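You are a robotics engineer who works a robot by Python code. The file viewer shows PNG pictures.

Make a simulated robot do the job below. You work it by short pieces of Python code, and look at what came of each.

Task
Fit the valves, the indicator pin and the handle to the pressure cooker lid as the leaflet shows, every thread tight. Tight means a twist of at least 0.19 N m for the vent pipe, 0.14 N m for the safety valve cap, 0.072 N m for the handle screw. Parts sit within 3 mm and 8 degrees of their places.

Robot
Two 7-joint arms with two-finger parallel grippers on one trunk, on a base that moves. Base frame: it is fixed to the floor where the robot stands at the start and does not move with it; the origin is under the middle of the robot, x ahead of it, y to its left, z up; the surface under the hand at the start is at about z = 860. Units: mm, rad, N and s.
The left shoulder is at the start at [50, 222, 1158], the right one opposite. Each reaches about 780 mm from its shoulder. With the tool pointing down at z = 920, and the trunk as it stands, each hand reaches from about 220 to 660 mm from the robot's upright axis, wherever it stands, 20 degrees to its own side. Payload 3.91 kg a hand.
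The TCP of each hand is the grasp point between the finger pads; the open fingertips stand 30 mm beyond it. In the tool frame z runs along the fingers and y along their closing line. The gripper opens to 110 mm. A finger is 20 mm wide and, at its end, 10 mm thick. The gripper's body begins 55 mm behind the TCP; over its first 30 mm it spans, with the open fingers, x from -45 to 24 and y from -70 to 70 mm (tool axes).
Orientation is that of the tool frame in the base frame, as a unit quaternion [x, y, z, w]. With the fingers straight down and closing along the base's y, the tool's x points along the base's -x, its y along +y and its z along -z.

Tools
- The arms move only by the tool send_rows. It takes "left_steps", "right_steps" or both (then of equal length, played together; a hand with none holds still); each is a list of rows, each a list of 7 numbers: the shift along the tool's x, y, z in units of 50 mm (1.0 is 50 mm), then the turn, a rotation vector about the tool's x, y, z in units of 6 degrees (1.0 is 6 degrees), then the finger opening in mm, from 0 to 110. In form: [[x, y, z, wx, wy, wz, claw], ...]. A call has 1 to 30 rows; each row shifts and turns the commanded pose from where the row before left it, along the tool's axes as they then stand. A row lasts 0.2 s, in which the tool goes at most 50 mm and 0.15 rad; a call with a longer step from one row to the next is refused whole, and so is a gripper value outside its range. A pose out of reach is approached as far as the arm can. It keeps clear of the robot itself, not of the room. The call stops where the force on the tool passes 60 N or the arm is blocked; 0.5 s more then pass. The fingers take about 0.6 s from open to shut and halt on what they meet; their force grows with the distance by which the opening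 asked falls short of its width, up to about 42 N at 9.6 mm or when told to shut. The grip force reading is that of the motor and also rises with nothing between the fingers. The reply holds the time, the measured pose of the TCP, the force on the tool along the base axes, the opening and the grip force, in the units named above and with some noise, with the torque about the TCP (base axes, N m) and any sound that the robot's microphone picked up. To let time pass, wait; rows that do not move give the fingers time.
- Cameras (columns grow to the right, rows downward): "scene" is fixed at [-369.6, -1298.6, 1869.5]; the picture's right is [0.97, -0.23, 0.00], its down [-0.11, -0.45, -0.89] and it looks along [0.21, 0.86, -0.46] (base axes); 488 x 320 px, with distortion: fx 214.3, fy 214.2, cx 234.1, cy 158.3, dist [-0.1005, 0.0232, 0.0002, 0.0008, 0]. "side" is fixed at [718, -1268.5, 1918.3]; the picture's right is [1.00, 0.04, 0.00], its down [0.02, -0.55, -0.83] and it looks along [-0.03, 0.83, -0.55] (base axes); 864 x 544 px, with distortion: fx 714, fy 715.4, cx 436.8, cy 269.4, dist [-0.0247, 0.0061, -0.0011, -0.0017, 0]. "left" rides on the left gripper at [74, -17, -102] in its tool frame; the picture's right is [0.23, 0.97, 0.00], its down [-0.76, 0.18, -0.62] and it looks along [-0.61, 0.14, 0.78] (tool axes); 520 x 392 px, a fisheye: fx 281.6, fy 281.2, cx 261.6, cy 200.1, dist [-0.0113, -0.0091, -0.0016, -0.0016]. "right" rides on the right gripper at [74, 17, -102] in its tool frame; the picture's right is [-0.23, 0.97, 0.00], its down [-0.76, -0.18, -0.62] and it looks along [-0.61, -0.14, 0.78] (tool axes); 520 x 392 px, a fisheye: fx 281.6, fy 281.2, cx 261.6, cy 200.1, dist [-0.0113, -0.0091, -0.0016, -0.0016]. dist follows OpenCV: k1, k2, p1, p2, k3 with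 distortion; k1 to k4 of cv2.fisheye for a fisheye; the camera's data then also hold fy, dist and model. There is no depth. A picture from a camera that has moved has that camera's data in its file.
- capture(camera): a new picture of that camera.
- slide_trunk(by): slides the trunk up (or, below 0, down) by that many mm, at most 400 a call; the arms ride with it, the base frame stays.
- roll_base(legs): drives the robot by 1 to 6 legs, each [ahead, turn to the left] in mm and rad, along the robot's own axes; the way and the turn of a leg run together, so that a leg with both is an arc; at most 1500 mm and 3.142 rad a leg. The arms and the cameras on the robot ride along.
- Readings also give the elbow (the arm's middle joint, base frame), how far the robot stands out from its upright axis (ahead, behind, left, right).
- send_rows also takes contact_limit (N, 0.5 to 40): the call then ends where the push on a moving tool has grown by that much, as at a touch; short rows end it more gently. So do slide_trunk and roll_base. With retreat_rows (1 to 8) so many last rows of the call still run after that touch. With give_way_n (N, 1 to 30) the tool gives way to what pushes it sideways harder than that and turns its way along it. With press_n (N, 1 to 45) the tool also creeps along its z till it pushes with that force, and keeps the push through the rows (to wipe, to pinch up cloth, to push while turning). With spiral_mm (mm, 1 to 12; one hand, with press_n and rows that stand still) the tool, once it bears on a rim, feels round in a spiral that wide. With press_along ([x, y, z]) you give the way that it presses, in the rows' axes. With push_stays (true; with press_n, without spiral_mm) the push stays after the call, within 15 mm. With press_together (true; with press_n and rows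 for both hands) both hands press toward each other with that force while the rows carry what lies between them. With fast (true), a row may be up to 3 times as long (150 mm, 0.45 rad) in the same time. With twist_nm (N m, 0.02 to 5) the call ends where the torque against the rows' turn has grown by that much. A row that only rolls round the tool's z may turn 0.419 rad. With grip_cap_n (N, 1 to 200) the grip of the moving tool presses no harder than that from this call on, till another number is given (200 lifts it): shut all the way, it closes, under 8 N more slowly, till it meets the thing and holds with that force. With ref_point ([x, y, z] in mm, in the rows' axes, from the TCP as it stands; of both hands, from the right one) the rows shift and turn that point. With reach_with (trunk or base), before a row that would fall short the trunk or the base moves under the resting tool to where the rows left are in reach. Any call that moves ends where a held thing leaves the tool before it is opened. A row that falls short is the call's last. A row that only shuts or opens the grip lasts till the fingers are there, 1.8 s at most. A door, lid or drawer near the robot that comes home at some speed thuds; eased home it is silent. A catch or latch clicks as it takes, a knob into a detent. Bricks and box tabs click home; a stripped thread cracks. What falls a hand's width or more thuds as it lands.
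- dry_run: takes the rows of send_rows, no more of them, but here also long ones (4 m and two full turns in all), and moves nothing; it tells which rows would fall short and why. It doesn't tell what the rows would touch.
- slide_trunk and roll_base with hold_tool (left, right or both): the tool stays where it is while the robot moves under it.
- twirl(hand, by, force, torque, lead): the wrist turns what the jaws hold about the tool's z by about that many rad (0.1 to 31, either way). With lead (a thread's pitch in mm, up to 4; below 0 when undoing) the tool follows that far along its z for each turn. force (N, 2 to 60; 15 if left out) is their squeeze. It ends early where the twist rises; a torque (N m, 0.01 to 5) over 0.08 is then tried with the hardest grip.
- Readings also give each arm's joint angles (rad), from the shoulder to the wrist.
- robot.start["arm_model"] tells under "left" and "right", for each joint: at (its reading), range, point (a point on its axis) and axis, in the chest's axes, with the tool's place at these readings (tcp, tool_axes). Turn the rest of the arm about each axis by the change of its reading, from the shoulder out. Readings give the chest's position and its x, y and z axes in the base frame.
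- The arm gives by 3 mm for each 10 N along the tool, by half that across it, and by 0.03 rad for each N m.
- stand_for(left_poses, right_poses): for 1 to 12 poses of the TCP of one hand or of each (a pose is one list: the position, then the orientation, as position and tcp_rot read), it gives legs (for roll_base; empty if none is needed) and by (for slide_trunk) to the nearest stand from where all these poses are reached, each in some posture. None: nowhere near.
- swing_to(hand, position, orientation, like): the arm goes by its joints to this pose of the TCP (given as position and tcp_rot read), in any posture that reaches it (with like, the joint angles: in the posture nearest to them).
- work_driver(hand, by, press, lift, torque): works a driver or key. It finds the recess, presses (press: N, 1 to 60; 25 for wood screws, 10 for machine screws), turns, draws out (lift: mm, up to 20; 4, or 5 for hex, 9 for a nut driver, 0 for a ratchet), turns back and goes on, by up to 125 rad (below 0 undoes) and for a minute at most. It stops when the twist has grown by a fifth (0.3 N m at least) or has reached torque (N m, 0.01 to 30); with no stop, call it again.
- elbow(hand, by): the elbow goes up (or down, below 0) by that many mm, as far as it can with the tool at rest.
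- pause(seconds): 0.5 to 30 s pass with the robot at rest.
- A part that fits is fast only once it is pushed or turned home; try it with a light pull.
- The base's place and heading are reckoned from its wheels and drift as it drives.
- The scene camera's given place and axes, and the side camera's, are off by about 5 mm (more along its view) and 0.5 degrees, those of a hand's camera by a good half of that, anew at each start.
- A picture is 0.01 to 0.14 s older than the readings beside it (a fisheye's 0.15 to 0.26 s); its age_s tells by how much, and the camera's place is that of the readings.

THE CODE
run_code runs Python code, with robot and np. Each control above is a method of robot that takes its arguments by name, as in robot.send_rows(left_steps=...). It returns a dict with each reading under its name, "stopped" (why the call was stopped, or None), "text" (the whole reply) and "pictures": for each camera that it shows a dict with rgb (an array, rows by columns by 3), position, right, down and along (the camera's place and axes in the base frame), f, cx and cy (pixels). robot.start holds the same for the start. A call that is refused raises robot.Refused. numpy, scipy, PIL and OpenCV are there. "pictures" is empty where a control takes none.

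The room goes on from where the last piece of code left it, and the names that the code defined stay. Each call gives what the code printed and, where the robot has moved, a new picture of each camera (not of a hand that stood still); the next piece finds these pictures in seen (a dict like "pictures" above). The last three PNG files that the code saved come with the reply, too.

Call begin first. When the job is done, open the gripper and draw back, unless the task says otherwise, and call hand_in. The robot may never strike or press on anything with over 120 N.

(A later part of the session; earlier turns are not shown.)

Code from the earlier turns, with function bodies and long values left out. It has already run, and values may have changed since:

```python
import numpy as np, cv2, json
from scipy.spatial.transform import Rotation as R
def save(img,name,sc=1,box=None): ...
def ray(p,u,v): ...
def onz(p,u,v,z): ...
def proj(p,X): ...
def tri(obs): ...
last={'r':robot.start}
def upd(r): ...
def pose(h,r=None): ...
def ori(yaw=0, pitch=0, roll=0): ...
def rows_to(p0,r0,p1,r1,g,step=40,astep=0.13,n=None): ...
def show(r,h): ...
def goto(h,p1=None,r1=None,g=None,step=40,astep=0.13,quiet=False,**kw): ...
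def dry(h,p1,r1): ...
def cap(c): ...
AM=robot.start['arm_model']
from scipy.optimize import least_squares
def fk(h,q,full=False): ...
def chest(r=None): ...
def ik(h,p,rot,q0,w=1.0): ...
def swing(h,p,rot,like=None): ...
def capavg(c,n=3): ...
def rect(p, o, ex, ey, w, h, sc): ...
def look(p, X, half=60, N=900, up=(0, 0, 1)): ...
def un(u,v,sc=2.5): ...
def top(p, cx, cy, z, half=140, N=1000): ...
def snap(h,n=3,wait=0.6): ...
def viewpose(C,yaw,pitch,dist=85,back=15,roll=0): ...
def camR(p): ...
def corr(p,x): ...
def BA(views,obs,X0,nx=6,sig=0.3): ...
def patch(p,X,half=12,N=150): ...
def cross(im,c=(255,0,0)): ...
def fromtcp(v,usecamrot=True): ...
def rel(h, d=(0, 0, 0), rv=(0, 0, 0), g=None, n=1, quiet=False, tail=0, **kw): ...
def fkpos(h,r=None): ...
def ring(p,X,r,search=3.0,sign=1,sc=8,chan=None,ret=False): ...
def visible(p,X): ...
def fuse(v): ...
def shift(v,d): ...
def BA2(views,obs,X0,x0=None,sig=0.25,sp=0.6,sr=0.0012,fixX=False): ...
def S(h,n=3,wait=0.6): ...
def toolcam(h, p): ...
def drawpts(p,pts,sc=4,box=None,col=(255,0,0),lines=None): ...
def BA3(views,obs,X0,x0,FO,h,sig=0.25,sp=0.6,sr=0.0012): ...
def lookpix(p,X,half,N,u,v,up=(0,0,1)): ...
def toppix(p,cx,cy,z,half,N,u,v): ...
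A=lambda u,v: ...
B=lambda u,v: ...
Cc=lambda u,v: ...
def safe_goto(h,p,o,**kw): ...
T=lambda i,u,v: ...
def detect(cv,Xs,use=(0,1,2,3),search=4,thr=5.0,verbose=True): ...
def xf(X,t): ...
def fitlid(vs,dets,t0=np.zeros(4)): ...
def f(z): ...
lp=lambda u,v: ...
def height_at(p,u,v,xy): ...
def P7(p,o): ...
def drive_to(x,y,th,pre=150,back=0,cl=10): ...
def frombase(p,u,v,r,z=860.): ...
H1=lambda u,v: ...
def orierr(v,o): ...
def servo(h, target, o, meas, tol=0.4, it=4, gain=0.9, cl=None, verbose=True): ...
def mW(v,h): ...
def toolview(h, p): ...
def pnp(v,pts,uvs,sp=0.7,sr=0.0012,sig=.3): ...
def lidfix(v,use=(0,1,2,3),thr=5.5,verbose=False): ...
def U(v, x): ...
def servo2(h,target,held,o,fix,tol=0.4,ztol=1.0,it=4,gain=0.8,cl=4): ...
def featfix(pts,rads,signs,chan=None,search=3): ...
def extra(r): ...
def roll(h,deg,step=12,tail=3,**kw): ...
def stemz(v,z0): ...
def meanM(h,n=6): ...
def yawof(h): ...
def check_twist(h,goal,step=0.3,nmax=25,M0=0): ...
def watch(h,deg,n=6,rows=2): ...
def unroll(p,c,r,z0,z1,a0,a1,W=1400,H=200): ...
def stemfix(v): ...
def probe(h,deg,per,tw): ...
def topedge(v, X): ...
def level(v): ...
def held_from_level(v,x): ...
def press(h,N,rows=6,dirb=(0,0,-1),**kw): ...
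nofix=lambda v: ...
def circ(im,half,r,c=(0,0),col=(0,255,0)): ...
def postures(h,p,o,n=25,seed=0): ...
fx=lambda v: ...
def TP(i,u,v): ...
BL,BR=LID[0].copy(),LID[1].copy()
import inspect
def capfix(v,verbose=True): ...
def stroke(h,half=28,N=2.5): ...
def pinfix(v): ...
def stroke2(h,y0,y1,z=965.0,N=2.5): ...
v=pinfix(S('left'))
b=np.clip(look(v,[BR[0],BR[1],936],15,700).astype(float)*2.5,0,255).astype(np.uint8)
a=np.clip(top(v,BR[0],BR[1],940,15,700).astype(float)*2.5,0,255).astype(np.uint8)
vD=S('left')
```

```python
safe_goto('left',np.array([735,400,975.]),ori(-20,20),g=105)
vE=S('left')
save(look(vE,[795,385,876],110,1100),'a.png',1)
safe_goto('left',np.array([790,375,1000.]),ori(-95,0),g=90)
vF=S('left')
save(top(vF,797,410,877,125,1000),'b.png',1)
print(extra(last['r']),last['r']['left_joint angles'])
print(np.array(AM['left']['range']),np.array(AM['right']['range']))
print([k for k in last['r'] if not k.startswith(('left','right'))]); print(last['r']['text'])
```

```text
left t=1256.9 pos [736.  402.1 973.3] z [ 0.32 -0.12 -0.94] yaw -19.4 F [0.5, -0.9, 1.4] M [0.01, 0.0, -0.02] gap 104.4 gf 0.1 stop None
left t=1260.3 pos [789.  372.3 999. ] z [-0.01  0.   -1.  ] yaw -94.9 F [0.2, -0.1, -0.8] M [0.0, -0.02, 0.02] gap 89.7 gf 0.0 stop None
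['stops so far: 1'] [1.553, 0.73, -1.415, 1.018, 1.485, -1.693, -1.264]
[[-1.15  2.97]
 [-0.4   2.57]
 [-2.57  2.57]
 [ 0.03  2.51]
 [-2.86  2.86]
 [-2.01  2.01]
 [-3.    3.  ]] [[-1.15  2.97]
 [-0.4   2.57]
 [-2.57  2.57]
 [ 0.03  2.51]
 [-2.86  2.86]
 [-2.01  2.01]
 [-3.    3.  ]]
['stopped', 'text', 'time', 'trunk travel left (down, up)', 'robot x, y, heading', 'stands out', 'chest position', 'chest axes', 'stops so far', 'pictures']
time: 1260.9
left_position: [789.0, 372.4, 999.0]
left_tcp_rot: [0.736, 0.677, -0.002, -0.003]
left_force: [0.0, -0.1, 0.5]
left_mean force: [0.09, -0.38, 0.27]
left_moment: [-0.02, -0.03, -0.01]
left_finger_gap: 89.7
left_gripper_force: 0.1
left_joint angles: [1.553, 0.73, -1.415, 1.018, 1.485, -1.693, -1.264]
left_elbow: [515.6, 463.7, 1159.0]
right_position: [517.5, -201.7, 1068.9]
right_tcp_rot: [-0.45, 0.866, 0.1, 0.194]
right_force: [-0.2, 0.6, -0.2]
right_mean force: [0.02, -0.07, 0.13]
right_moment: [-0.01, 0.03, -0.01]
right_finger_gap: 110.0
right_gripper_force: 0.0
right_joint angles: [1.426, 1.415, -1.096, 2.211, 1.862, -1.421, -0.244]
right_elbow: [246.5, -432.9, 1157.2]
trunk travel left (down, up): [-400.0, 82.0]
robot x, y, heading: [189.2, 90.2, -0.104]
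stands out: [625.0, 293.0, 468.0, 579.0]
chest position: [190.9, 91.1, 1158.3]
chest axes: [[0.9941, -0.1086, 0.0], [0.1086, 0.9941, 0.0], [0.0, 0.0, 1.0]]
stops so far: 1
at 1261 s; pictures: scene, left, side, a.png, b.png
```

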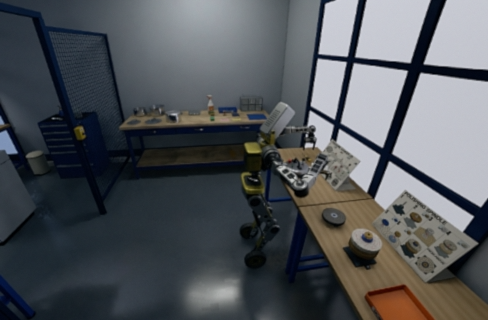

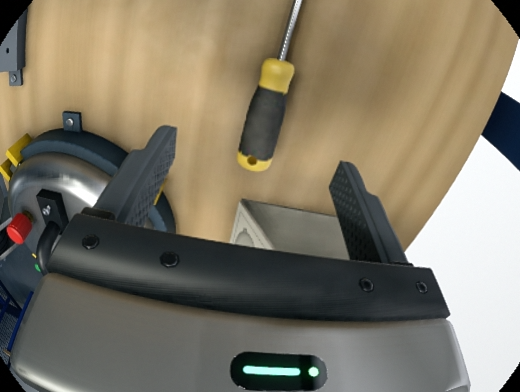

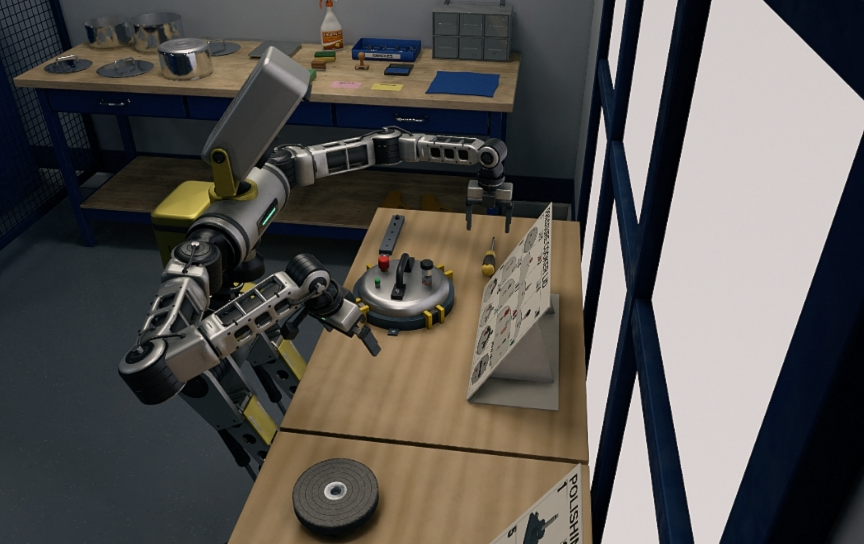

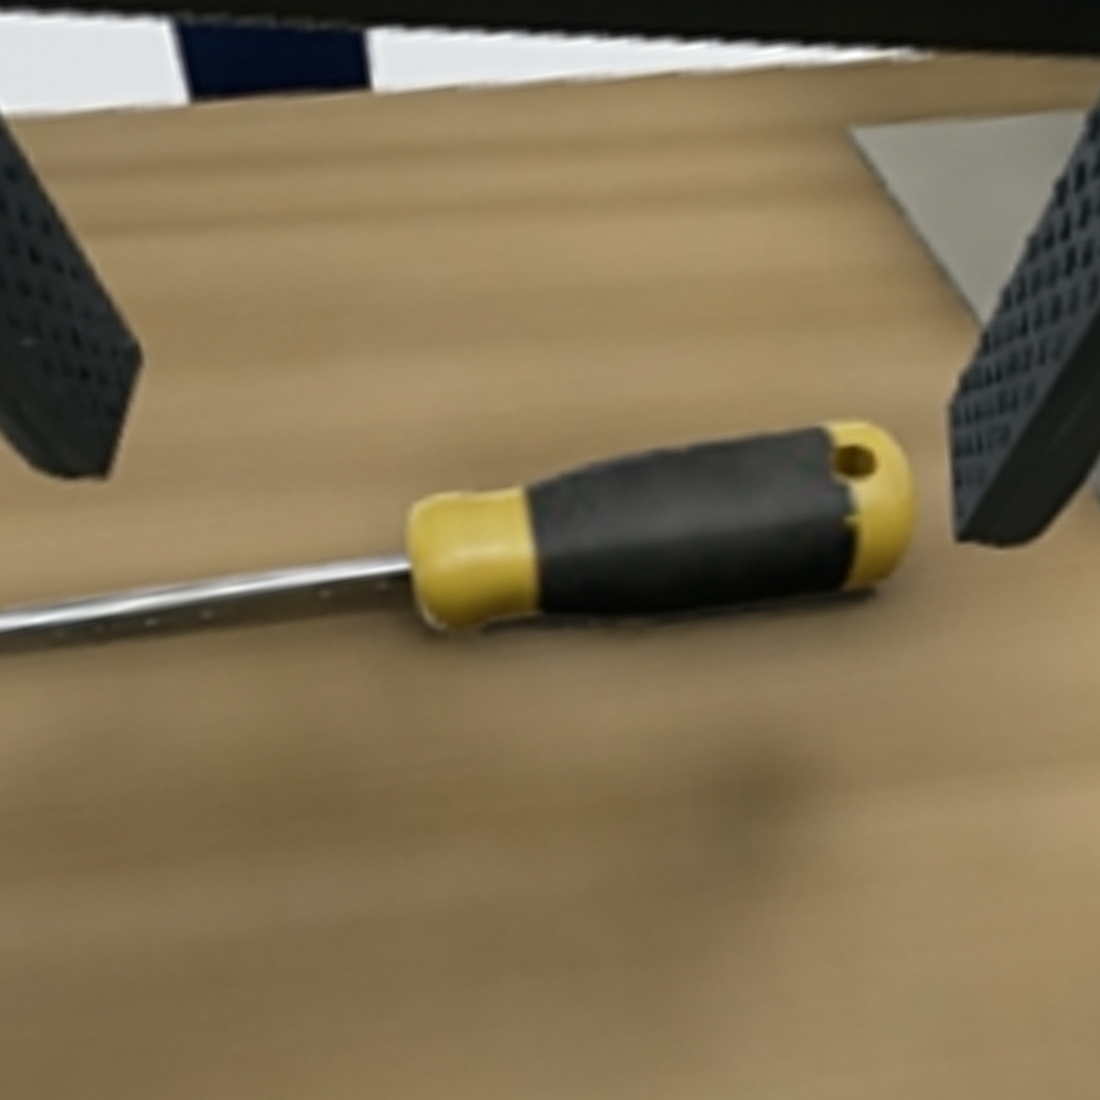

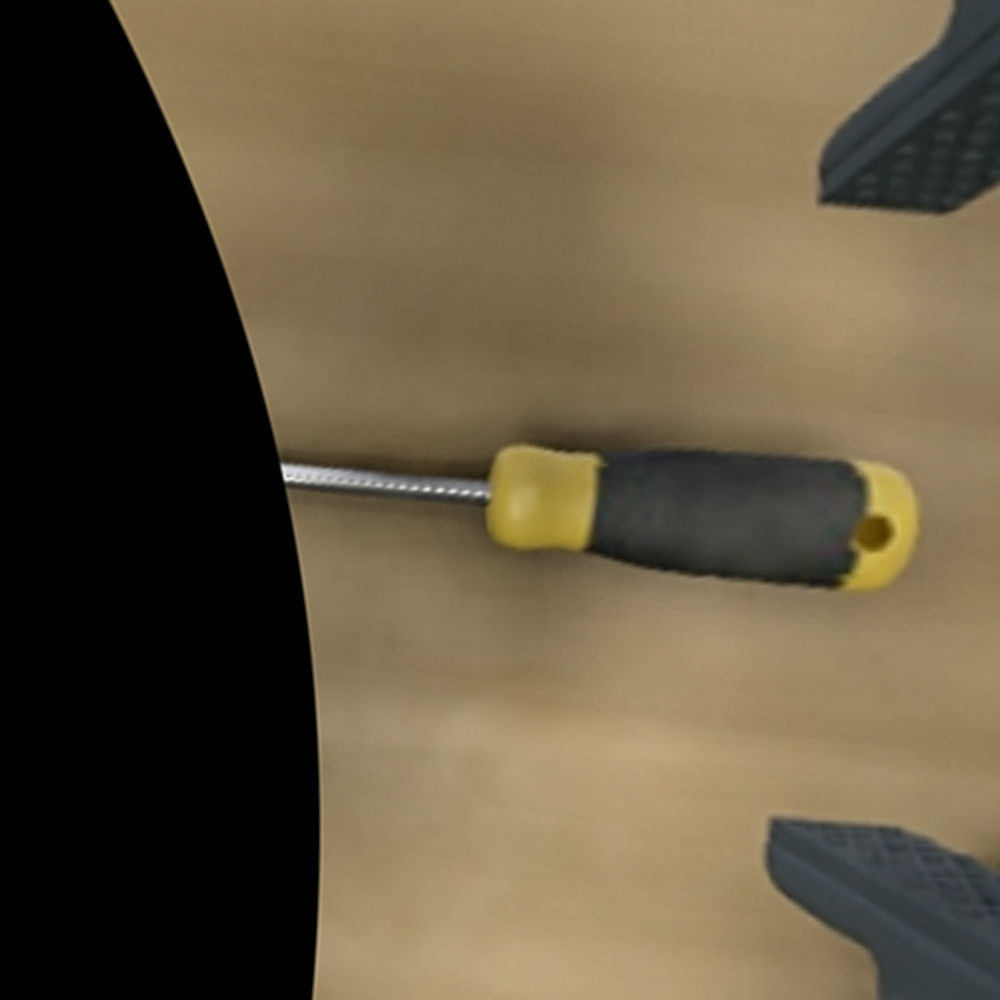

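```python
E=lambda u,v_:lookpix(vE,[795,385,876],110,1100,u,v_)
Fp=lambda u,v_:toppix(vF,797,410,877,125,1000,u,v_)
Dp=lambda u,v_:toppix(vD,790,410,876,150,1000,u,v_)
neck=tri([E(410,572),Fp(492,493),Dp(495,478)]); hole=tri([E(853,460),Fp(874,533),Dp(805,472)])
print(neck,hole)
for z in (870,876): print('tip',onz(*Dp(168,456),z),'shaft',onz(*Fp(290,474),z),onz(*E(10,622),z),'butt',onz(*E(912,497),z),onz(*Fp(915,528),z))
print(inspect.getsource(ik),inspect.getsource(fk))
for h in ('left','right'):
  for P_ in (BR,BL):
    ps=postures(h,np.array([P_[0],P_[1],1110-80]),ori(0,0),n=30)
    print(h,P_[:2],[(round(m,2),np.round(q,2).tolist(),np.round(el).tolist()) for m,q,el in ps[:3]])
```

```text
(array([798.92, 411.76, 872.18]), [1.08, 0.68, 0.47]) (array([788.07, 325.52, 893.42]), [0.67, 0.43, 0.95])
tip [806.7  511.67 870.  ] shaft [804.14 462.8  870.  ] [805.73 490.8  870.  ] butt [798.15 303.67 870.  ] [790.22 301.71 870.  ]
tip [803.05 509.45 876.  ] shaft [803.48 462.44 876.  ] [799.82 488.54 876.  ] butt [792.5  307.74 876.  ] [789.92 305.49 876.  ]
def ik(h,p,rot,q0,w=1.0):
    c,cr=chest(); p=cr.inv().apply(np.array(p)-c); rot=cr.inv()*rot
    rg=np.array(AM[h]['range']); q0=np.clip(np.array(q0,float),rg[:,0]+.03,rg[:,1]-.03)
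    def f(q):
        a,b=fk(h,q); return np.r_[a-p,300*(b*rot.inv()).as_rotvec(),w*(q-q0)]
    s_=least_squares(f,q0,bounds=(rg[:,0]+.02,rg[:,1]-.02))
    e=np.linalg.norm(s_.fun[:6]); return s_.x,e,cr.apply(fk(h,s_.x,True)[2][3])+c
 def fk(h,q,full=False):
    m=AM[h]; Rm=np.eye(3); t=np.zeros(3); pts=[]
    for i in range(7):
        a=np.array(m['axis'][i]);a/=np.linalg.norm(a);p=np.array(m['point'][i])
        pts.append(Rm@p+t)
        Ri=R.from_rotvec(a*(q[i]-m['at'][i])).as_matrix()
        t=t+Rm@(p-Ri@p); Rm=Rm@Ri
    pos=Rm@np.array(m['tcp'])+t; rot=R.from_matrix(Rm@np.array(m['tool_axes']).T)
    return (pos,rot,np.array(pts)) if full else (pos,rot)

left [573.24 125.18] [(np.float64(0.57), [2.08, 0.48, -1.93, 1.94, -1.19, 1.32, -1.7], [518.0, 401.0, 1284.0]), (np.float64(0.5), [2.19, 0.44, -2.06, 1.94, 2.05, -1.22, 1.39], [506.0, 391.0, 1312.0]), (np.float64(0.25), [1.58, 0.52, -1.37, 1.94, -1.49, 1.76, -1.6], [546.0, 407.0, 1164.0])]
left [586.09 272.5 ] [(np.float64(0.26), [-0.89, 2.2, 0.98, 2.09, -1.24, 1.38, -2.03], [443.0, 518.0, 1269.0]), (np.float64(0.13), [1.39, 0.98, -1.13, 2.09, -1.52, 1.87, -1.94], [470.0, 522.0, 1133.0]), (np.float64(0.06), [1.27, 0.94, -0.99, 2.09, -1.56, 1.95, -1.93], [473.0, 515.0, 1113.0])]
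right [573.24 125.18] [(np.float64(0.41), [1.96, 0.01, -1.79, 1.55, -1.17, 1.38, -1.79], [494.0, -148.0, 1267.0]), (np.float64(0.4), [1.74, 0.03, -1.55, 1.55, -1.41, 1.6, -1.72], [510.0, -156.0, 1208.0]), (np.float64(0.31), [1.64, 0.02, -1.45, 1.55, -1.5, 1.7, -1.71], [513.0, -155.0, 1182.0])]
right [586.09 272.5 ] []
at 1261 s; pictures: none, as the robot has not moved
```

```python
DRV0=dict(butt=np.array([790.2,308.5,877.]),neck=np.array([798.9,411.8,872.6]),tip=np.array([807.5,512.,868.7]))
from scipy.spatial.transform import Slerp
def path(h,wps,q0,n=8,verbose=True):
    rg=np.array(AM[h]['range']); q=np.array(q0,float)
    for (p0,o0),(p1,o1) in zip(wps[:-1],wps[1:]):
        sl=Slerp([0,1],R.concatenate([o0,o1])); mm=9;ee=0
        for t in np.linspace(0,1,n+1)[1:]:
            q,e,el=ik(h,np.array(p0)*(1-t)+np.array(p1)*t,sl(t),q,w=1.0); mm=min(mm,np.min(np.minimum(q-rg[:,0],rg[:,1]-q))); ee=max(ee,e)
        if verbose: print(h,np.round(p1),'minmargin %.2f err %.1f'%(mm,ee),np.round(q,2),np.round(el))
    return q
qL=last['r']['left_joint angles']; qR=last['r']['right_joint angles']
for st,yl,yr in (((560,0),-60,60),((590,-10),-55,65)):
    print(st,yl,yr)
    path('left',[pose('left'),([793.8,350.3,893],ori(-95,0)),([780,360,1050],ori(-95,0)),([620,250,1170],ori(-80,20)),([st[0],st[1]+20,1170],ori(yl,70)),([st[0],st[1],1070],ori(yl,90)),([st[0]-50,st[1]+85,1080],ori(yl,90)),([st[0]-20,st[1]+40,1190],ori(yl,45)),([st[0],st[1],1160],ori(yl,0)),([st[0],st[1],1068],ori(yl,0))],qL)
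    path('right',[pose('right'),([st[0]-50,st[1]-130,1030],ori(yr,90)),([st[0],st[1],1022],ori(yr,90))],qR)
```

```text
(560, 0) -60 60
left [794. 350. 893.] minmargin 0.34 err 0.0 [ 1.37  0.67 -1.45  0.97  1.44 -1.48 -1.24] [ 524.  447. 1112.]
left [ 780  360 1050] minmargin 0.22 err 0.0 [ 1.64  0.73 -1.39  1.07  1.51 -1.79 -1.21] [ 518.  463. 1178.]
left [ 620  250 1170] minmargin 0.18 err 0.0 [ 1.76  0.96 -1.15  1.81  1.96 -1.76 -0.3 ] [ 470.  519. 1200.]
left [ 560   20 1170] minmargin 0.14 err 0.0 [ 1.47  0.64 -1.14  2.37  0.87 -1.04  0.93] [ 530.  441. 1141.]
left [ 560    0 1070] minmargin 0.09 err 0.0 [ 0.81  0.61 -1.21  2.36 -0.1  -0.67  1.04] [470. 441. 989.]
left [ 510   85 1080] minmargin 0.02 err 41.4 [ 0.4   0.85 -0.84  2.49  0.18 -0.39  0.69] [380. 510. 973.]
left [ 540   40 1190] minmargin 0.02 err 47.4 [ 1.27  0.12 -0.57  2.18  1.15 -1.99  0.63] [ 554.  299. 1087.]
left [ 560    0 1160] minmargin 0.02 err 0.0 [ 1.79  0.02 -1.18  1.44  1.75 -1.99  0.56] [ 551.  263. 1230.]
left [ 560    0 1068] minmargin 0.04 err 0.0 [ 1.62  0.08 -1.3   1.6   1.63 -1.85  0.6 ] [ 561.  277. 1178.]
right [ 510 -130 1030] minmargin 0.02 err 31.0 [ 2.21  1.88 -2.55  2.34  2.84 -0.56 -1.7 ] [ 132. -415. 1098.]
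right [ 560    0 1022] minmargin 0.02 err 91.8 [ 0.65  1.06 -1.1   2.26  2.83 -0.06 -1.8 ] [ 293. -396. 1036.]
(590, -10) -55 65
left [794. 350. 893.] minmargin 0.34 err 0.0 [ 1.37  0.67 -1.45  0.97  1.44 -1.48 -1.24] [ 524.  447. 1112.]
left [ 780  360 1050] minmargin 0.22 err 0.0 [ 1.64  0.73 -1.39  1.07  1.51 -1.79 -1.21] [ 518.  463. 1178.]
left [ 620  250 1170] minmargin 0.18 err 0.0 [ 1.76  0.96 -1.15  1.81  1.96 -1.76 -0.3 ] [ 470.  519. 1200.]
left [ 590   10 1170] minmargin 0.23 err 0.0 [ 1.48  0.58 -1.17  2.29  0.8  -1.08  0.96] [ 538.  425. 1142.]
left [ 590  -10 1070] minmargin 0.18 err 0.0 [ 0.88  0.56 -1.25  2.27 -0.16 -0.74  1.12] [485. 424. 995.]
left [ 540   75 1080] minmargin 0.02 err 24.0 [ 0.66  0.86 -1.08  2.49 -0.15 -0.59  1.09] [422. 504. 999.]
left [ 570   30 1190] minmargin 0.02 err 28.3 [ 1.3   0.13 -0.63  2.09  1.07 -1.94  0.62] [ 556.  301. 1093.]
left [ 590  -10 1160] minmargin 0.02 err 0.0 [ 1.79 -0.02 -1.19  1.29  1.69 -1.99  0.53] [ 548.  250. 1231.]
left [ 590  -10 1068] minmargin 0.04 err 0.0 [ 1.62  0.04 -1.3   1.45  1.59 -1.85  0.57] [ 560.  266. 1179.]
right [ 540 -140 1030] minmargin 0.02 err 0.1 [-0.14  1.25 -0.14  2.1   2.81 -0.7  -1.69] [ 192. -416. 1060.]
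right [ 590  -10 1022] minmargin 0.12 err 0.0 [ 0.54  0.94 -0.85  2.1   2.31 -0.34 -1.28] [ 298. -378. 1005.]
at 1261 s; pictures: none, as the robot has not moved
```

```python
def best(h,p,o,q0,w=0.3):
    rg=np.array(AM[h]['range']); c,cr=chest(); pp=cr.inv().apply(np.array(p,float)-c); rot=cr.inv()*o
    def f(q):
        a,b=fk(h,q); m=np.minimum(q-rg[:,0],rg[:,1]-q)
        return np.r_[a-pp,300*(b*rot.inv()).as_rotvec(),w*(q-q0),6*np.maximum(0,0.6-m)]
    s_=least_squares(f,np.clip(q0,rg[:,0]+.03,rg[:,1]-.03),bounds=(rg[:,0]+.01,rg[:,1]-.01),max_nfev=60)
    q=s_.x; return round(float(np.min(np.minimum(q-rg[:,0],rg[:,1]-q))),2),round(float(np.linalg.norm(s_.fun[:6])),1),np.round(q,2),np.round(cr.apply(fk(h,q,True)[2][3])+c)
dzT=80
for st in ((620,0),(660,20),(660,-30)):
  for yr in (35,50):
    Rp=np.array([st[0],st[1],1020-dzT])
    print(st,yr,'R vert camdown',best('right',Rp,ori(yr,90),np.array([0.5,0.9,-0.85,2.0,2.3,-0.3,-1.3])))
    print('      R vert camdown(b)',best('right',Rp,ori(yr,90),np.array([0.5,0.9,-0.85,2.0,-0.8,0.3,1.8])))
    print('      R vert camup',best('right',Rp,ori(yr,90)*R.from_euler('z',180,degrees=True),np.array([0.5,0.9,-0.85,2.0,-0.8,0.3,-1.3])))
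  for yl in (-60,-75):
    print('   L horiz',yl,best('left',[st[0],st[1],1068-dzT],ori(yl,90),np.array([0.88,0.56,-1.25,2.27,-0.16,-0.74,1.12])))
    bk=np.array([st[0],st[1],1068-dzT])-ori(yl,90).apply([0,0,65])
    print('   L back ',yl,best('left',bk,ori(yl,90),np.array([0.88,0.56,-1.25,2.27,-0.16,-0.74,1.12])))
  print('   L down',best('left',[st[0],st[1],1068-dzT],ori(-60,0),np.array([1.62,0.04,-1.3,1.45,1.59,-1.85,0.57])),best('left',[st[0],st[1],1160-dzT],ori(-60,0),np.array([1.62,0.04,-1.3,1.45,1.59,-1.85,0.57])))
```

```text
(620, 0) 35 R vert camdown (0.43, 0.0, array([ 0.43,  0.78, -1.09,  2.08,  2.26,  0.38, -1.53]), array([ 296., -343.,  959.]))
      R vert camdown(b) (0.43, 0.0, array([ 0.38,  0.76, -1.03,  2.08, -0.83, -0.35,  1.53]), array([ 289., -338.,  951.]))
      R vert camup (0.44, 0.0, array([ 0.39,  0.77, -1.04,  2.08, -0.84, -0.35, -1.6 ]), array([ 290., -338.,  952.]))
(620, 0) 50 R vert camdown (0.54, 0.0, array([ 0.35,  0.77, -0.87,  1.97,  2.19, -0.09, -1.43]), array([ 284., -339.,  951.]))
      R vert camdown(b) (0.54, 0.0, array([ 0.35,  0.77, -0.88,  1.97, -0.92,  0.09,  1.67]), array([ 285., -340.,  952.]))
      R vert camup (0.54, 0.0, array([ 0.35,  0.77, -0.87,  1.97, -0.94,  0.09, -1.45]), array([ 284., -339.,  952.]))
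   L horiz -60 (0.48, 0.0, array([ 0.67,  0.6 , -1.18,  2.03, -0.32, -0.32,  1.15]), array([446., 441., 963.]))
   L back  -60 (0.3, 0.0, array([ 0.51,  0.8 , -1.08,  2.22, -0.37, -0.27,  1.17]), array([402., 494., 971.]))
   L horiz -75 (0.6, 0.0, array([ 0.86,  0.67, -1.31,  1.91, -0.14,  0.03,  1.14]), array([ 472.,  454., 1003.]))
   L back  -75 (0.47, 0.0, array([ 0.76,  0.88, -1.23,  2.04, -0.13,  0.13,  1.12]), array([ 433.,  507., 1015.]))
   L down (0.48, 0.0, array([ 1.77,  0.08, -1.76,  1.42,  1.79, -1.43,  0.37]), array([ 557.,  279., 1213.])) (0.45, 0.0, array([ 2.05,  0.05, -1.85,  1.35,  2.1 , -1.46,  0.26]), array([ 529.,  273., 1292.]))
(660, 20) 35 R vert camdown (0.57, 0.0, array([ 0.64,  0.7 , -1.25,  1.94,  2.27,  0.43, -1.43]), array([ 345., -328.,  971.]))
      R vert camdown(b) (0.57, 0.0, array([ 0.52,  0.66, -1.09,  1.94, -0.76, -0.35,  1.51]), array([ 327., -316.,  949.]))
      R vert camup (0.57, 0.0, array([ 0.52,  0.66, -1.1 ,  1.94, -0.77, -0.35, -1.62]), array([ 328., -317.,  950.]))
(660, 20) 50 R vert camdown (0.68, 0.0, array([ 0.5 ,  0.67, -0.96,  1.83,  2.18, -0.09, -1.4 ]), array([ 324., -319.,  950.]))
      R vert camdown(b) (0.68, 0.0, array([ 0.51,  0.67, -0.97,  1.83, -0.92,  0.08,  1.7 ]), array([ 325., -320.,  951.]))
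      R vert camup (0.68, 0.0, array([ 0.5 ,  0.67, -0.96,  1.83, -0.94,  0.09, -1.42]), array([ 325., -320.,  950.]))
   L horiz -60 (0.58, 0.0, array([ 0.72,  0.64, -1.15,  1.93, -0.23, -0.2 ,  1.14]), array([453., 450., 977.]))
   L back  -60 (0.4, 0.0, array([ 0.56,  0.83, -1.04,  2.11, -0.26, -0.14,  1.14]), array([408., 501., 983.]))
   L horiz -75 (0.73, 0.0, array([ 0.92,  0.69, -1.31,  1.78, -0.12,  0.17,  1.17]), array([ 479.,  459., 1016.]))
   L back  -75 (0.61, 0.0, array([ 0.83,  0.89, -1.24,  1.9 , -0.11,  0.26,  1.16]), array([ 441.,  508., 1027.]))
   L down (0.51, 0.0, array([ 1.77,  0.11, -1.79,  1.31,  1.82, -1.43,  0.22]), array([ 557.,  288., 1213.])) (0.47, 0.0, array([ 2.05,  0.06, -1.91,  1.23,  2.12, -1.47,  0.12]), array([ 531.,  278., 1290.]))
(660, -30) 35 R vert camdown (0.56, 0.0, array([ 0.44,  0.78, -0.97,  1.95,  2.26,  0.22, -1.47]), array([ 300., -342.,  960.]))
      R vert camdown(b) (0.56, 0.0, array([ 0.43,  0.77, -0.96,  1.95, -0.85, -0.21,  1.64]), array([ 299., -341.,  958.]))
      R vert camup (0.56, 0.0, array([ 0.43,  0.77, -0.96,  1.95, -0.87, -0.22, -1.49]), array([ 299., -341.,  959.]))
(660, -30) 50 R vert camdown (0.6, 0.0, array([ 0.38,  0.72, -0.76,  1.82,  2.26, -0.25, -1.48]), array([ 295., -331.,  948.]))
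      R vert camdown(b) (0.69, 0.0, array([ 0.39,  0.73, -0.77,  1.82, -0.85,  0.25,  1.63]), array([ 296., -333.,  950.]))
      R vert camup (0.69, 0.0, array([ 0.38,  0.73, -0.77,  1.82, -0.86,  0.25, -1.5 ]), array([ 296., -332.,  949.]))
   L horiz -60 (0.67, 0.0, array([ 0.77,  0.48, -1.2 ,  1.84, -0.26, -0.27,  1.13]), array([471., 407., 968.]))
   L back  -60 (0.46, 0.0, array([ 0.65,  0.68, -1.14,  2.05, -0.29, -0.26,  1.15]), array([436., 462., 971.]))
   L horiz -75 (0.81, 0.0, array([ 0.95,  0.54, -1.34,  1.71, -0.13,  0.09,  1.17]), array([ 497.,  418., 1008.]))
   L back  -75 (0.65, 0.0, array([ 0.88,  0.75, -1.29,  1.86, -0.12,  0.15,  1.16]), array([ 466.,  474., 1015.]))
   L down (0.34, 0.1, array([ 1.74, -0.07, -1.77,  1.11,  1.82, -1.46,  0.2 ]), array([ 551.,  236., 1204.])) (0.29, 0.1, array([ 2.  , -0.11, -1.87,  1.02,  2.11, -1.52,  0.11]), array([ 528.,  227., 1275.]))
at 1261 s; pictures: none, as the robot has not moved
```

```python
ax=DRV0['neck']-DRV0['butt']; ax/=np.linalg.norm(ax)
PK=DRV0['butt']+42*ax; print(PK,np.degrees(np.arctan2(ax[1],ax[0])))
oP=ori(-94.9,0)
safe_goto('left',np.array([PK[0],PK[1],940.]),oP,g=56,contact_limit=4)
v=S('left')
im=top(v,PK[0],PK[1]+30,876,70,900)
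save(cross(im),'a.png',1)
print(v['T'])
```

```text
[793.72 350.31 875.22] 85.18586937139746
left t=1263.8 pos [794.5 350.5 941.1] z [ 0. -0. -1.] yaw -95.1 F [-0.3, 0.0, 0.4] M [-0.01, 0.02, -0.02] gap 55.4 gf 0.0 stop None
[794.31 351.76 942.11]
at 1264 s; pictures: scene, left, side, a.png
```

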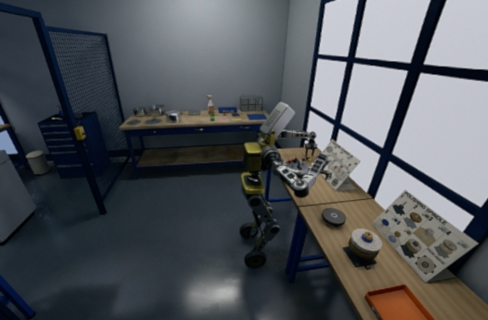

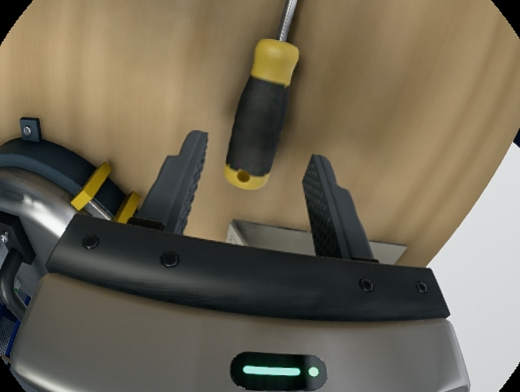

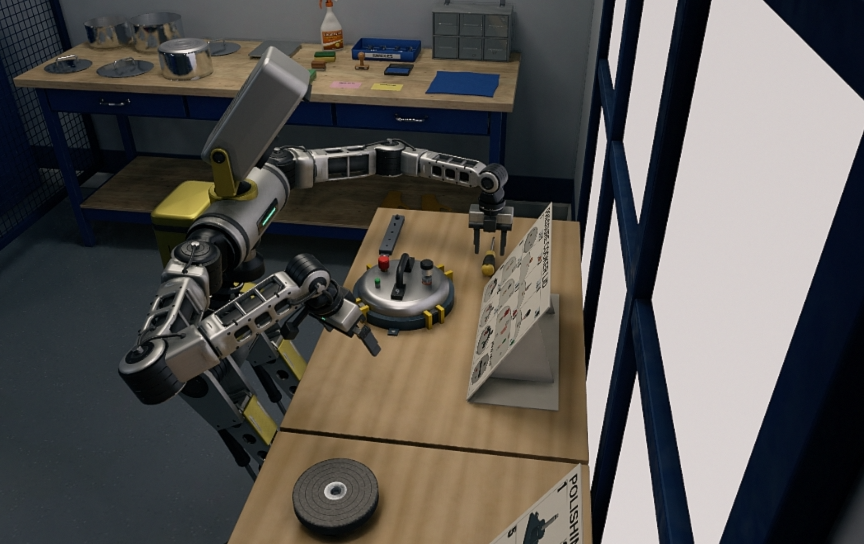

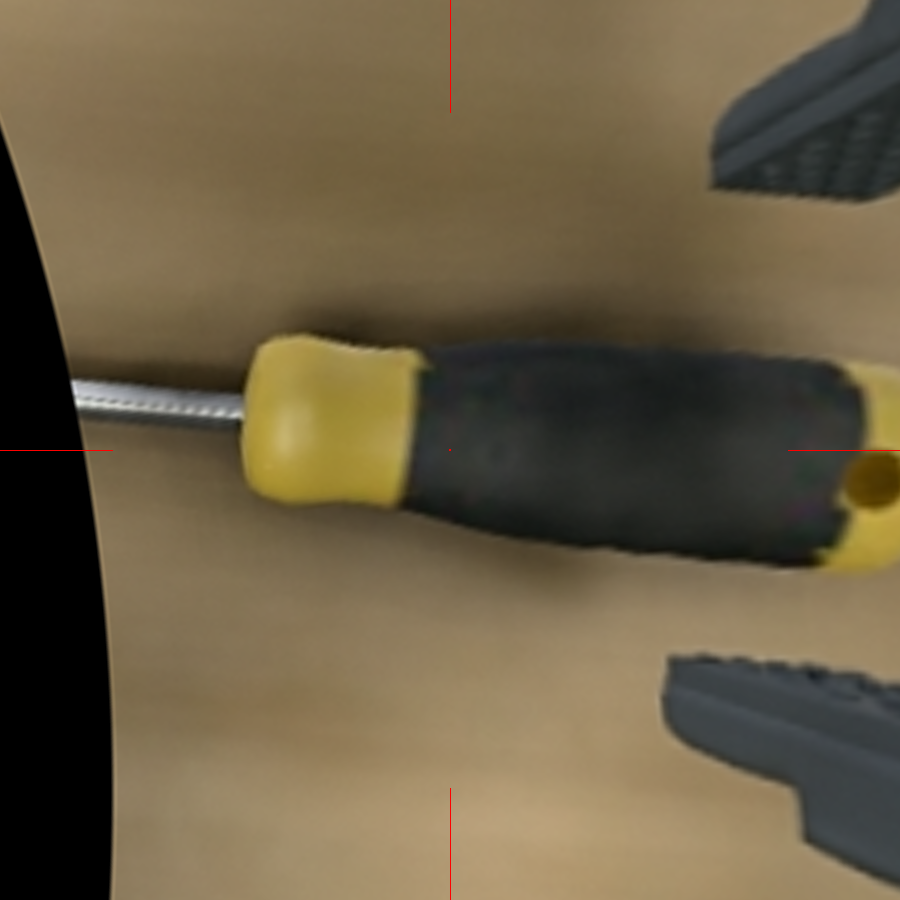

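```python
rel('left',[793.9-v['T'][0],PK[1]-v['T'][1],-(v['T'][2]-894.5)],n=8,contact_limit=4)
v=S('left'); print(v['T'])
rel('left',g=38,tail=2,grip_cap_n=30)
r=rel('left',g=0,tail=7,grip_cap_n=30)
vP=S('left'); print(vP['T'],last['r']['left_mean force']); PICK=(pose('left'),vP['T'].copy())
r=rel('left',[0,0,15],n=5,contact_limit=6,grip_cap_n=200); print(extra(r))
r=rel('left',[0,0,30],n=3,tail=3)
v=S('left'); print(last['r']['left_mean force'])
save(v['rgb'],'a.png',2)
```

```text
left t=1266.8 pos [793.1 349.7 892. ] z [ 0. -0. -1.] yaw -95.1 F [-0.1, 0.6, 0.7] M [-0.05, 0.01, 0.01] gap 55.4 gf 0.0 stop None
[793.14 349.23 892.82]
left t=1268.5 pos [793.1 349.4 891.8] z [ 0. -0. -1.] yaw -95.1 F [-0.2, 1.1, 0.0] M [0.02, 0.02, 0.03] gap 37.4 gf 0.1 stop None
left t=1270.5 pos [793.2 349.5 891.8] z [ 0. -0. -1.] yaw -95.1 F [-0.2, -0.2, 0.4] M [-0.01, 0.02, 0.01] gap 32.7 gf 25.0 stop None
[793.26 349.21 892.78] [-0.19, 0.15, -0.01]
left t=1272.4 pos [794.3 348.  907.6] z [ 0.01 -0.   -1.  ] yaw -95.1 F [0.6, 0.5, -0.2] M [-0.01, 0.0, 0.0] gap 32.6 gf 40.8 stop None
["left joints allow a turn about the tool's z of: [1.745, -4.189]", 'stops so far: 1']
left t=1273.7 pos [793.7 348.4 936. ] z [ 0. -0. -1.] yaw -95.1 F [0.3, 0.1, -0.7] M [-0.06, -0.02, 0.02] gap 32.6 gf 40.7 stop None
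[-0.07, -0.36, -0.52]
at 1274 s; pictures: scene, left, side, a.png
```

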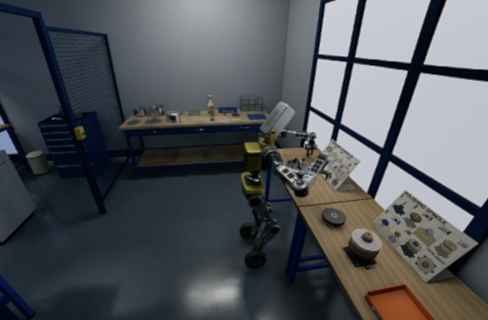

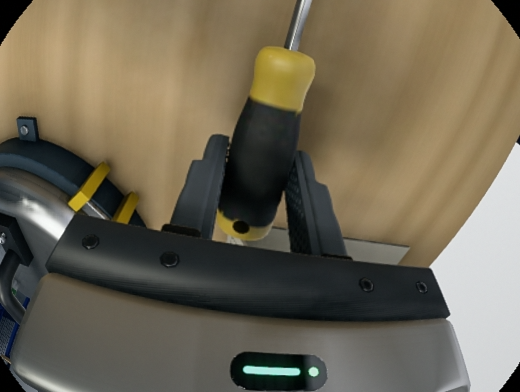

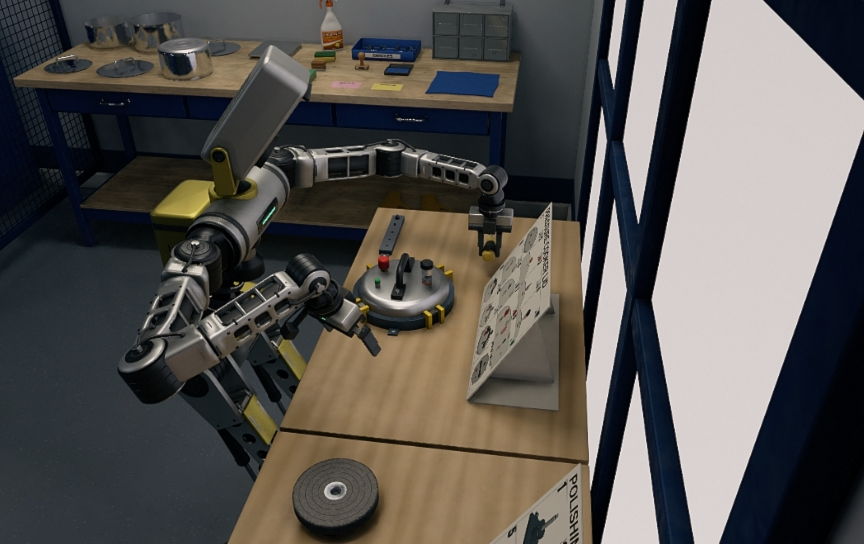

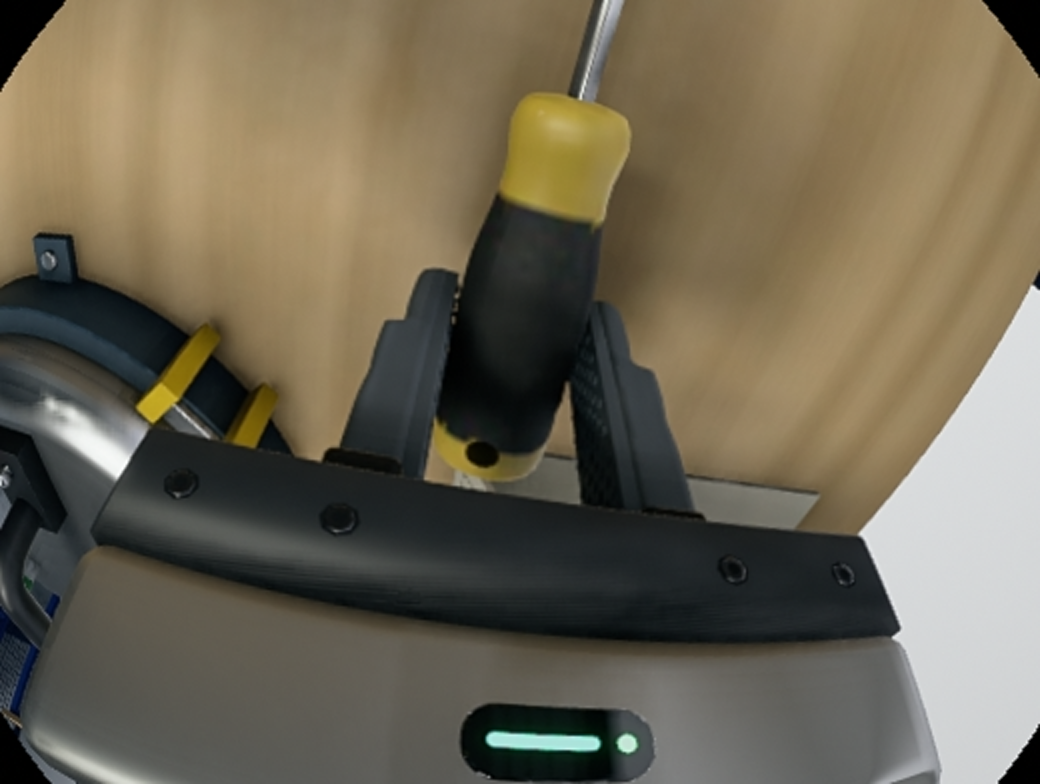

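```python
safe_goto('left',np.array([740,390,1050.]),oP)
r=upd(robot.slide_trunk(by=78)); show(r,'left'); show(r,'right'); print(r['chest position'],r['trunk travel left (down, up)'])
ST=np.array([660,-10,1070.]); yl=-72; yr=50
oL=ori(yl,90); oR=ori(yr,90)
pL=ST+[0,0,48]-oL.apply([0,0,17])
qL=last['r']['left_joint angles']; qR=last['r']['right_joint angles']
path('left',[pose('left'),([650,260,1220],ori(-80,30)),([650,30,1210],ori(yl,70)),(pL,oL)],qL)
path('right',[pose('right'),(ST-oR.apply([0,0,95])+[20,-30,30],ori(yr,70)),(ST-oR.apply([0,0,65]),oR),(ST,oR)],qR)
```

```text
left t=1275.7 pos [ 741.6  390.7 1051.9] z [-0.01  0.01 -1.  ] yaw -95.0 F [-0.1, -0.4, 0.1] M [-0.02, 0.03, 0.0] gap 32.6 gf 41.3 stop None
left t=1277.2 pos [ 741.1  391.2 1128.7] z [-0.01  0.01 -1.  ] yaw -94.9 F [-0.1, 0.5, -1.0] M [-0.03, 0.02, 0.01] gap 32.6 gf 41.2 stop None
right t=1277.2 pos [ 517.8 -203.4 1146.4] z [ 0.24  0.35 -0.9 ] yaw 55.0 F [-0.8, 0.4, -0.2] M [0.01, 0.0, 0.05] gap 110.0 gf 0.1 stop None
[189.6, 91.1, 1236.4] [-478.0, 4.0]
left [ 650  260 1220] minmargin 0.20 err 0.0 [ 1.65  1.05 -1.17  1.77  1.97 -1.56 -0.47] [ 451.  537. 1256.]
left [ 650   30 1210] minmargin 0.51 err 0.0 [ 1.38  0.73 -1.2   2.    1.4  -0.63  0.14] [ 513.  466. 1198.]
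left [ 655.    6. 1118.] minmargin 0.50 err 0.0 [ 1.01  0.68 -1.29  1.9   1.11 -0.05  0.03] [ 490.  455. 1112.]
right [ 619. -113. 1100.] minmargin 0.30 err 0.0 [ 1.05  1.29 -1.24  2.13  1.84 -0.31 -0.52] [ 275. -424. 1191.]
right [ 618.  -60. 1070.] minmargin 0.38 err 0.0 [ 0.31  0.93 -0.66  2.07  2.15 -0.21 -1.23] [ 261. -373. 1062.]
right [ 660.  -10. 1070.] minmargin 0.46 err 0.0 [ 0.67  0.83 -1.04  1.94  2.06 -0.04 -1.09] [ 332. -358. 1075.]
at 1277 s; pictures: scene, right, left, side
```

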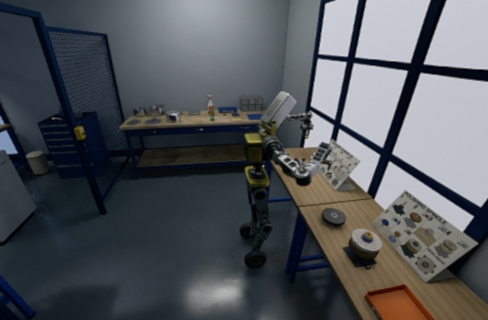

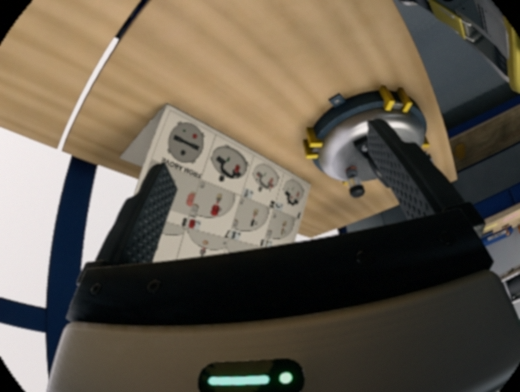

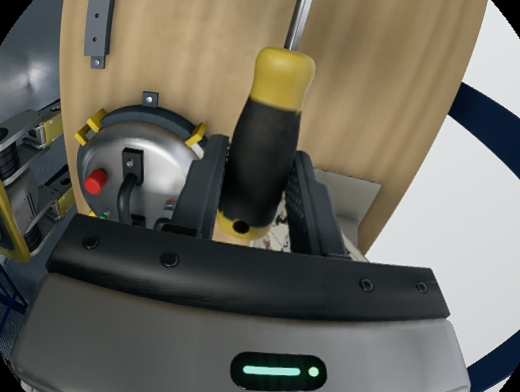

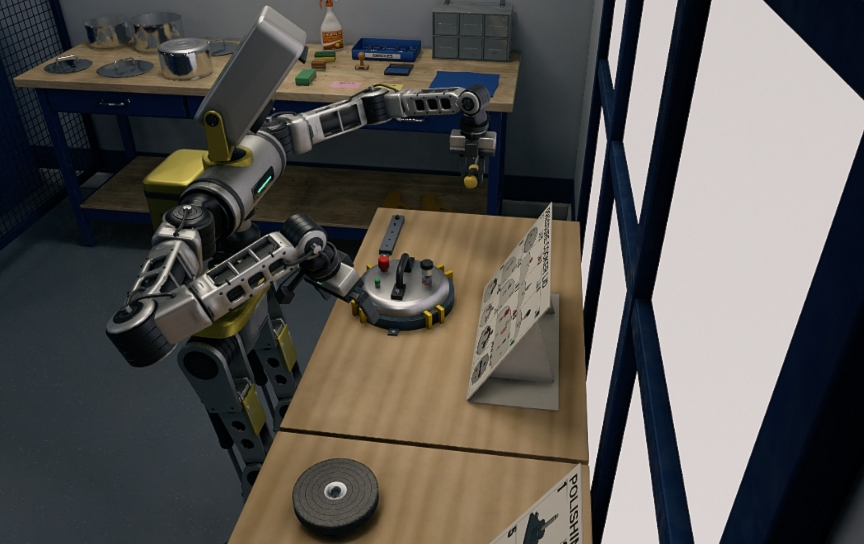

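```python
ok=safe_goto('left',np.array([650,260,1220.]),ori(-80,30))
if ok: ok=safe_goto('left',np.array([650,30,1210.]),ori(yl,70))
if ok: ok=safe_goto('left',pL,oL)
print(last['r']['left_joint angles'],last['r']['left_elbow'])
if ok: ok=safe_goto('right',ST-oR.apply([0,0,110])+[20,-40,30],ori(yr,70),g=70)
if ok: ok=safe_goto('right',ST-oR.apply([0,0,75]),oR)
print(last['r']['right_joint angles'],last['r']['right_elbow'])
vr=S('right'); v=S('left')
save(vr['rgb'],'a.png',2)
save(look(capavg('side'),[650,0,1070],220,900),'b.png',1)
```

```text
left t=1278.6 pos [ 650.   261.1 1223.7] z [ 0.08 -0.5  -0.86] yaw -79.7 F [-0.4, 0.7, -0.2] M [-0.02, -0.01, -0.01] gap 32.6 gf 41.3 stop None
left t=1280.3 pos [ 653.3   28.3 1207.5] z [ 0.29 -0.89 -0.34] yaw -72.9 F [-0.1, -0.5, -0.8] M [-0.01, -0.01, 0.02] gap 32.6 gf 41.0 stop None
left t=1281.3 pos [ 653.8    8.7 1115.5] z [ 0.3  -0.95 -0.  ] yaw -62.7 F [-0.4, 0.5, -0.3] M [-0.01, -0.01, 0.02] gap 32.6 gf 41.1 stop None
[1.009, 0.693, -1.299, 1.909, 1.143, -0.045, -0.005] [490.0, 456.1, 1111.3]
right t=1283.4 pos [ 609.5 -135.1 1100.8] z [ 0.6   0.72 -0.34] yaw 50.5 F [0.3, -0.5, -1.2] M [-0.01, 0.0, 0.02] gap 70.2 gf 0.1 stop None
right t=1284.5 pos [ 612.4  -66.6 1068.9] z [0.64 0.77 0.  ] yaw -79.0 F [0.3, 0.1, 0.2] M [0.02, -0.03, -0.01] gap 70.2 gf 0.0 stop None
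[0.314, 0.988, -0.698, 2.082, 2.429, -0.185, -1.485] [258.0, -382.5, 1075.2]
at 1286 s; pictures: scene, right, left, side, a.png, b.png
```

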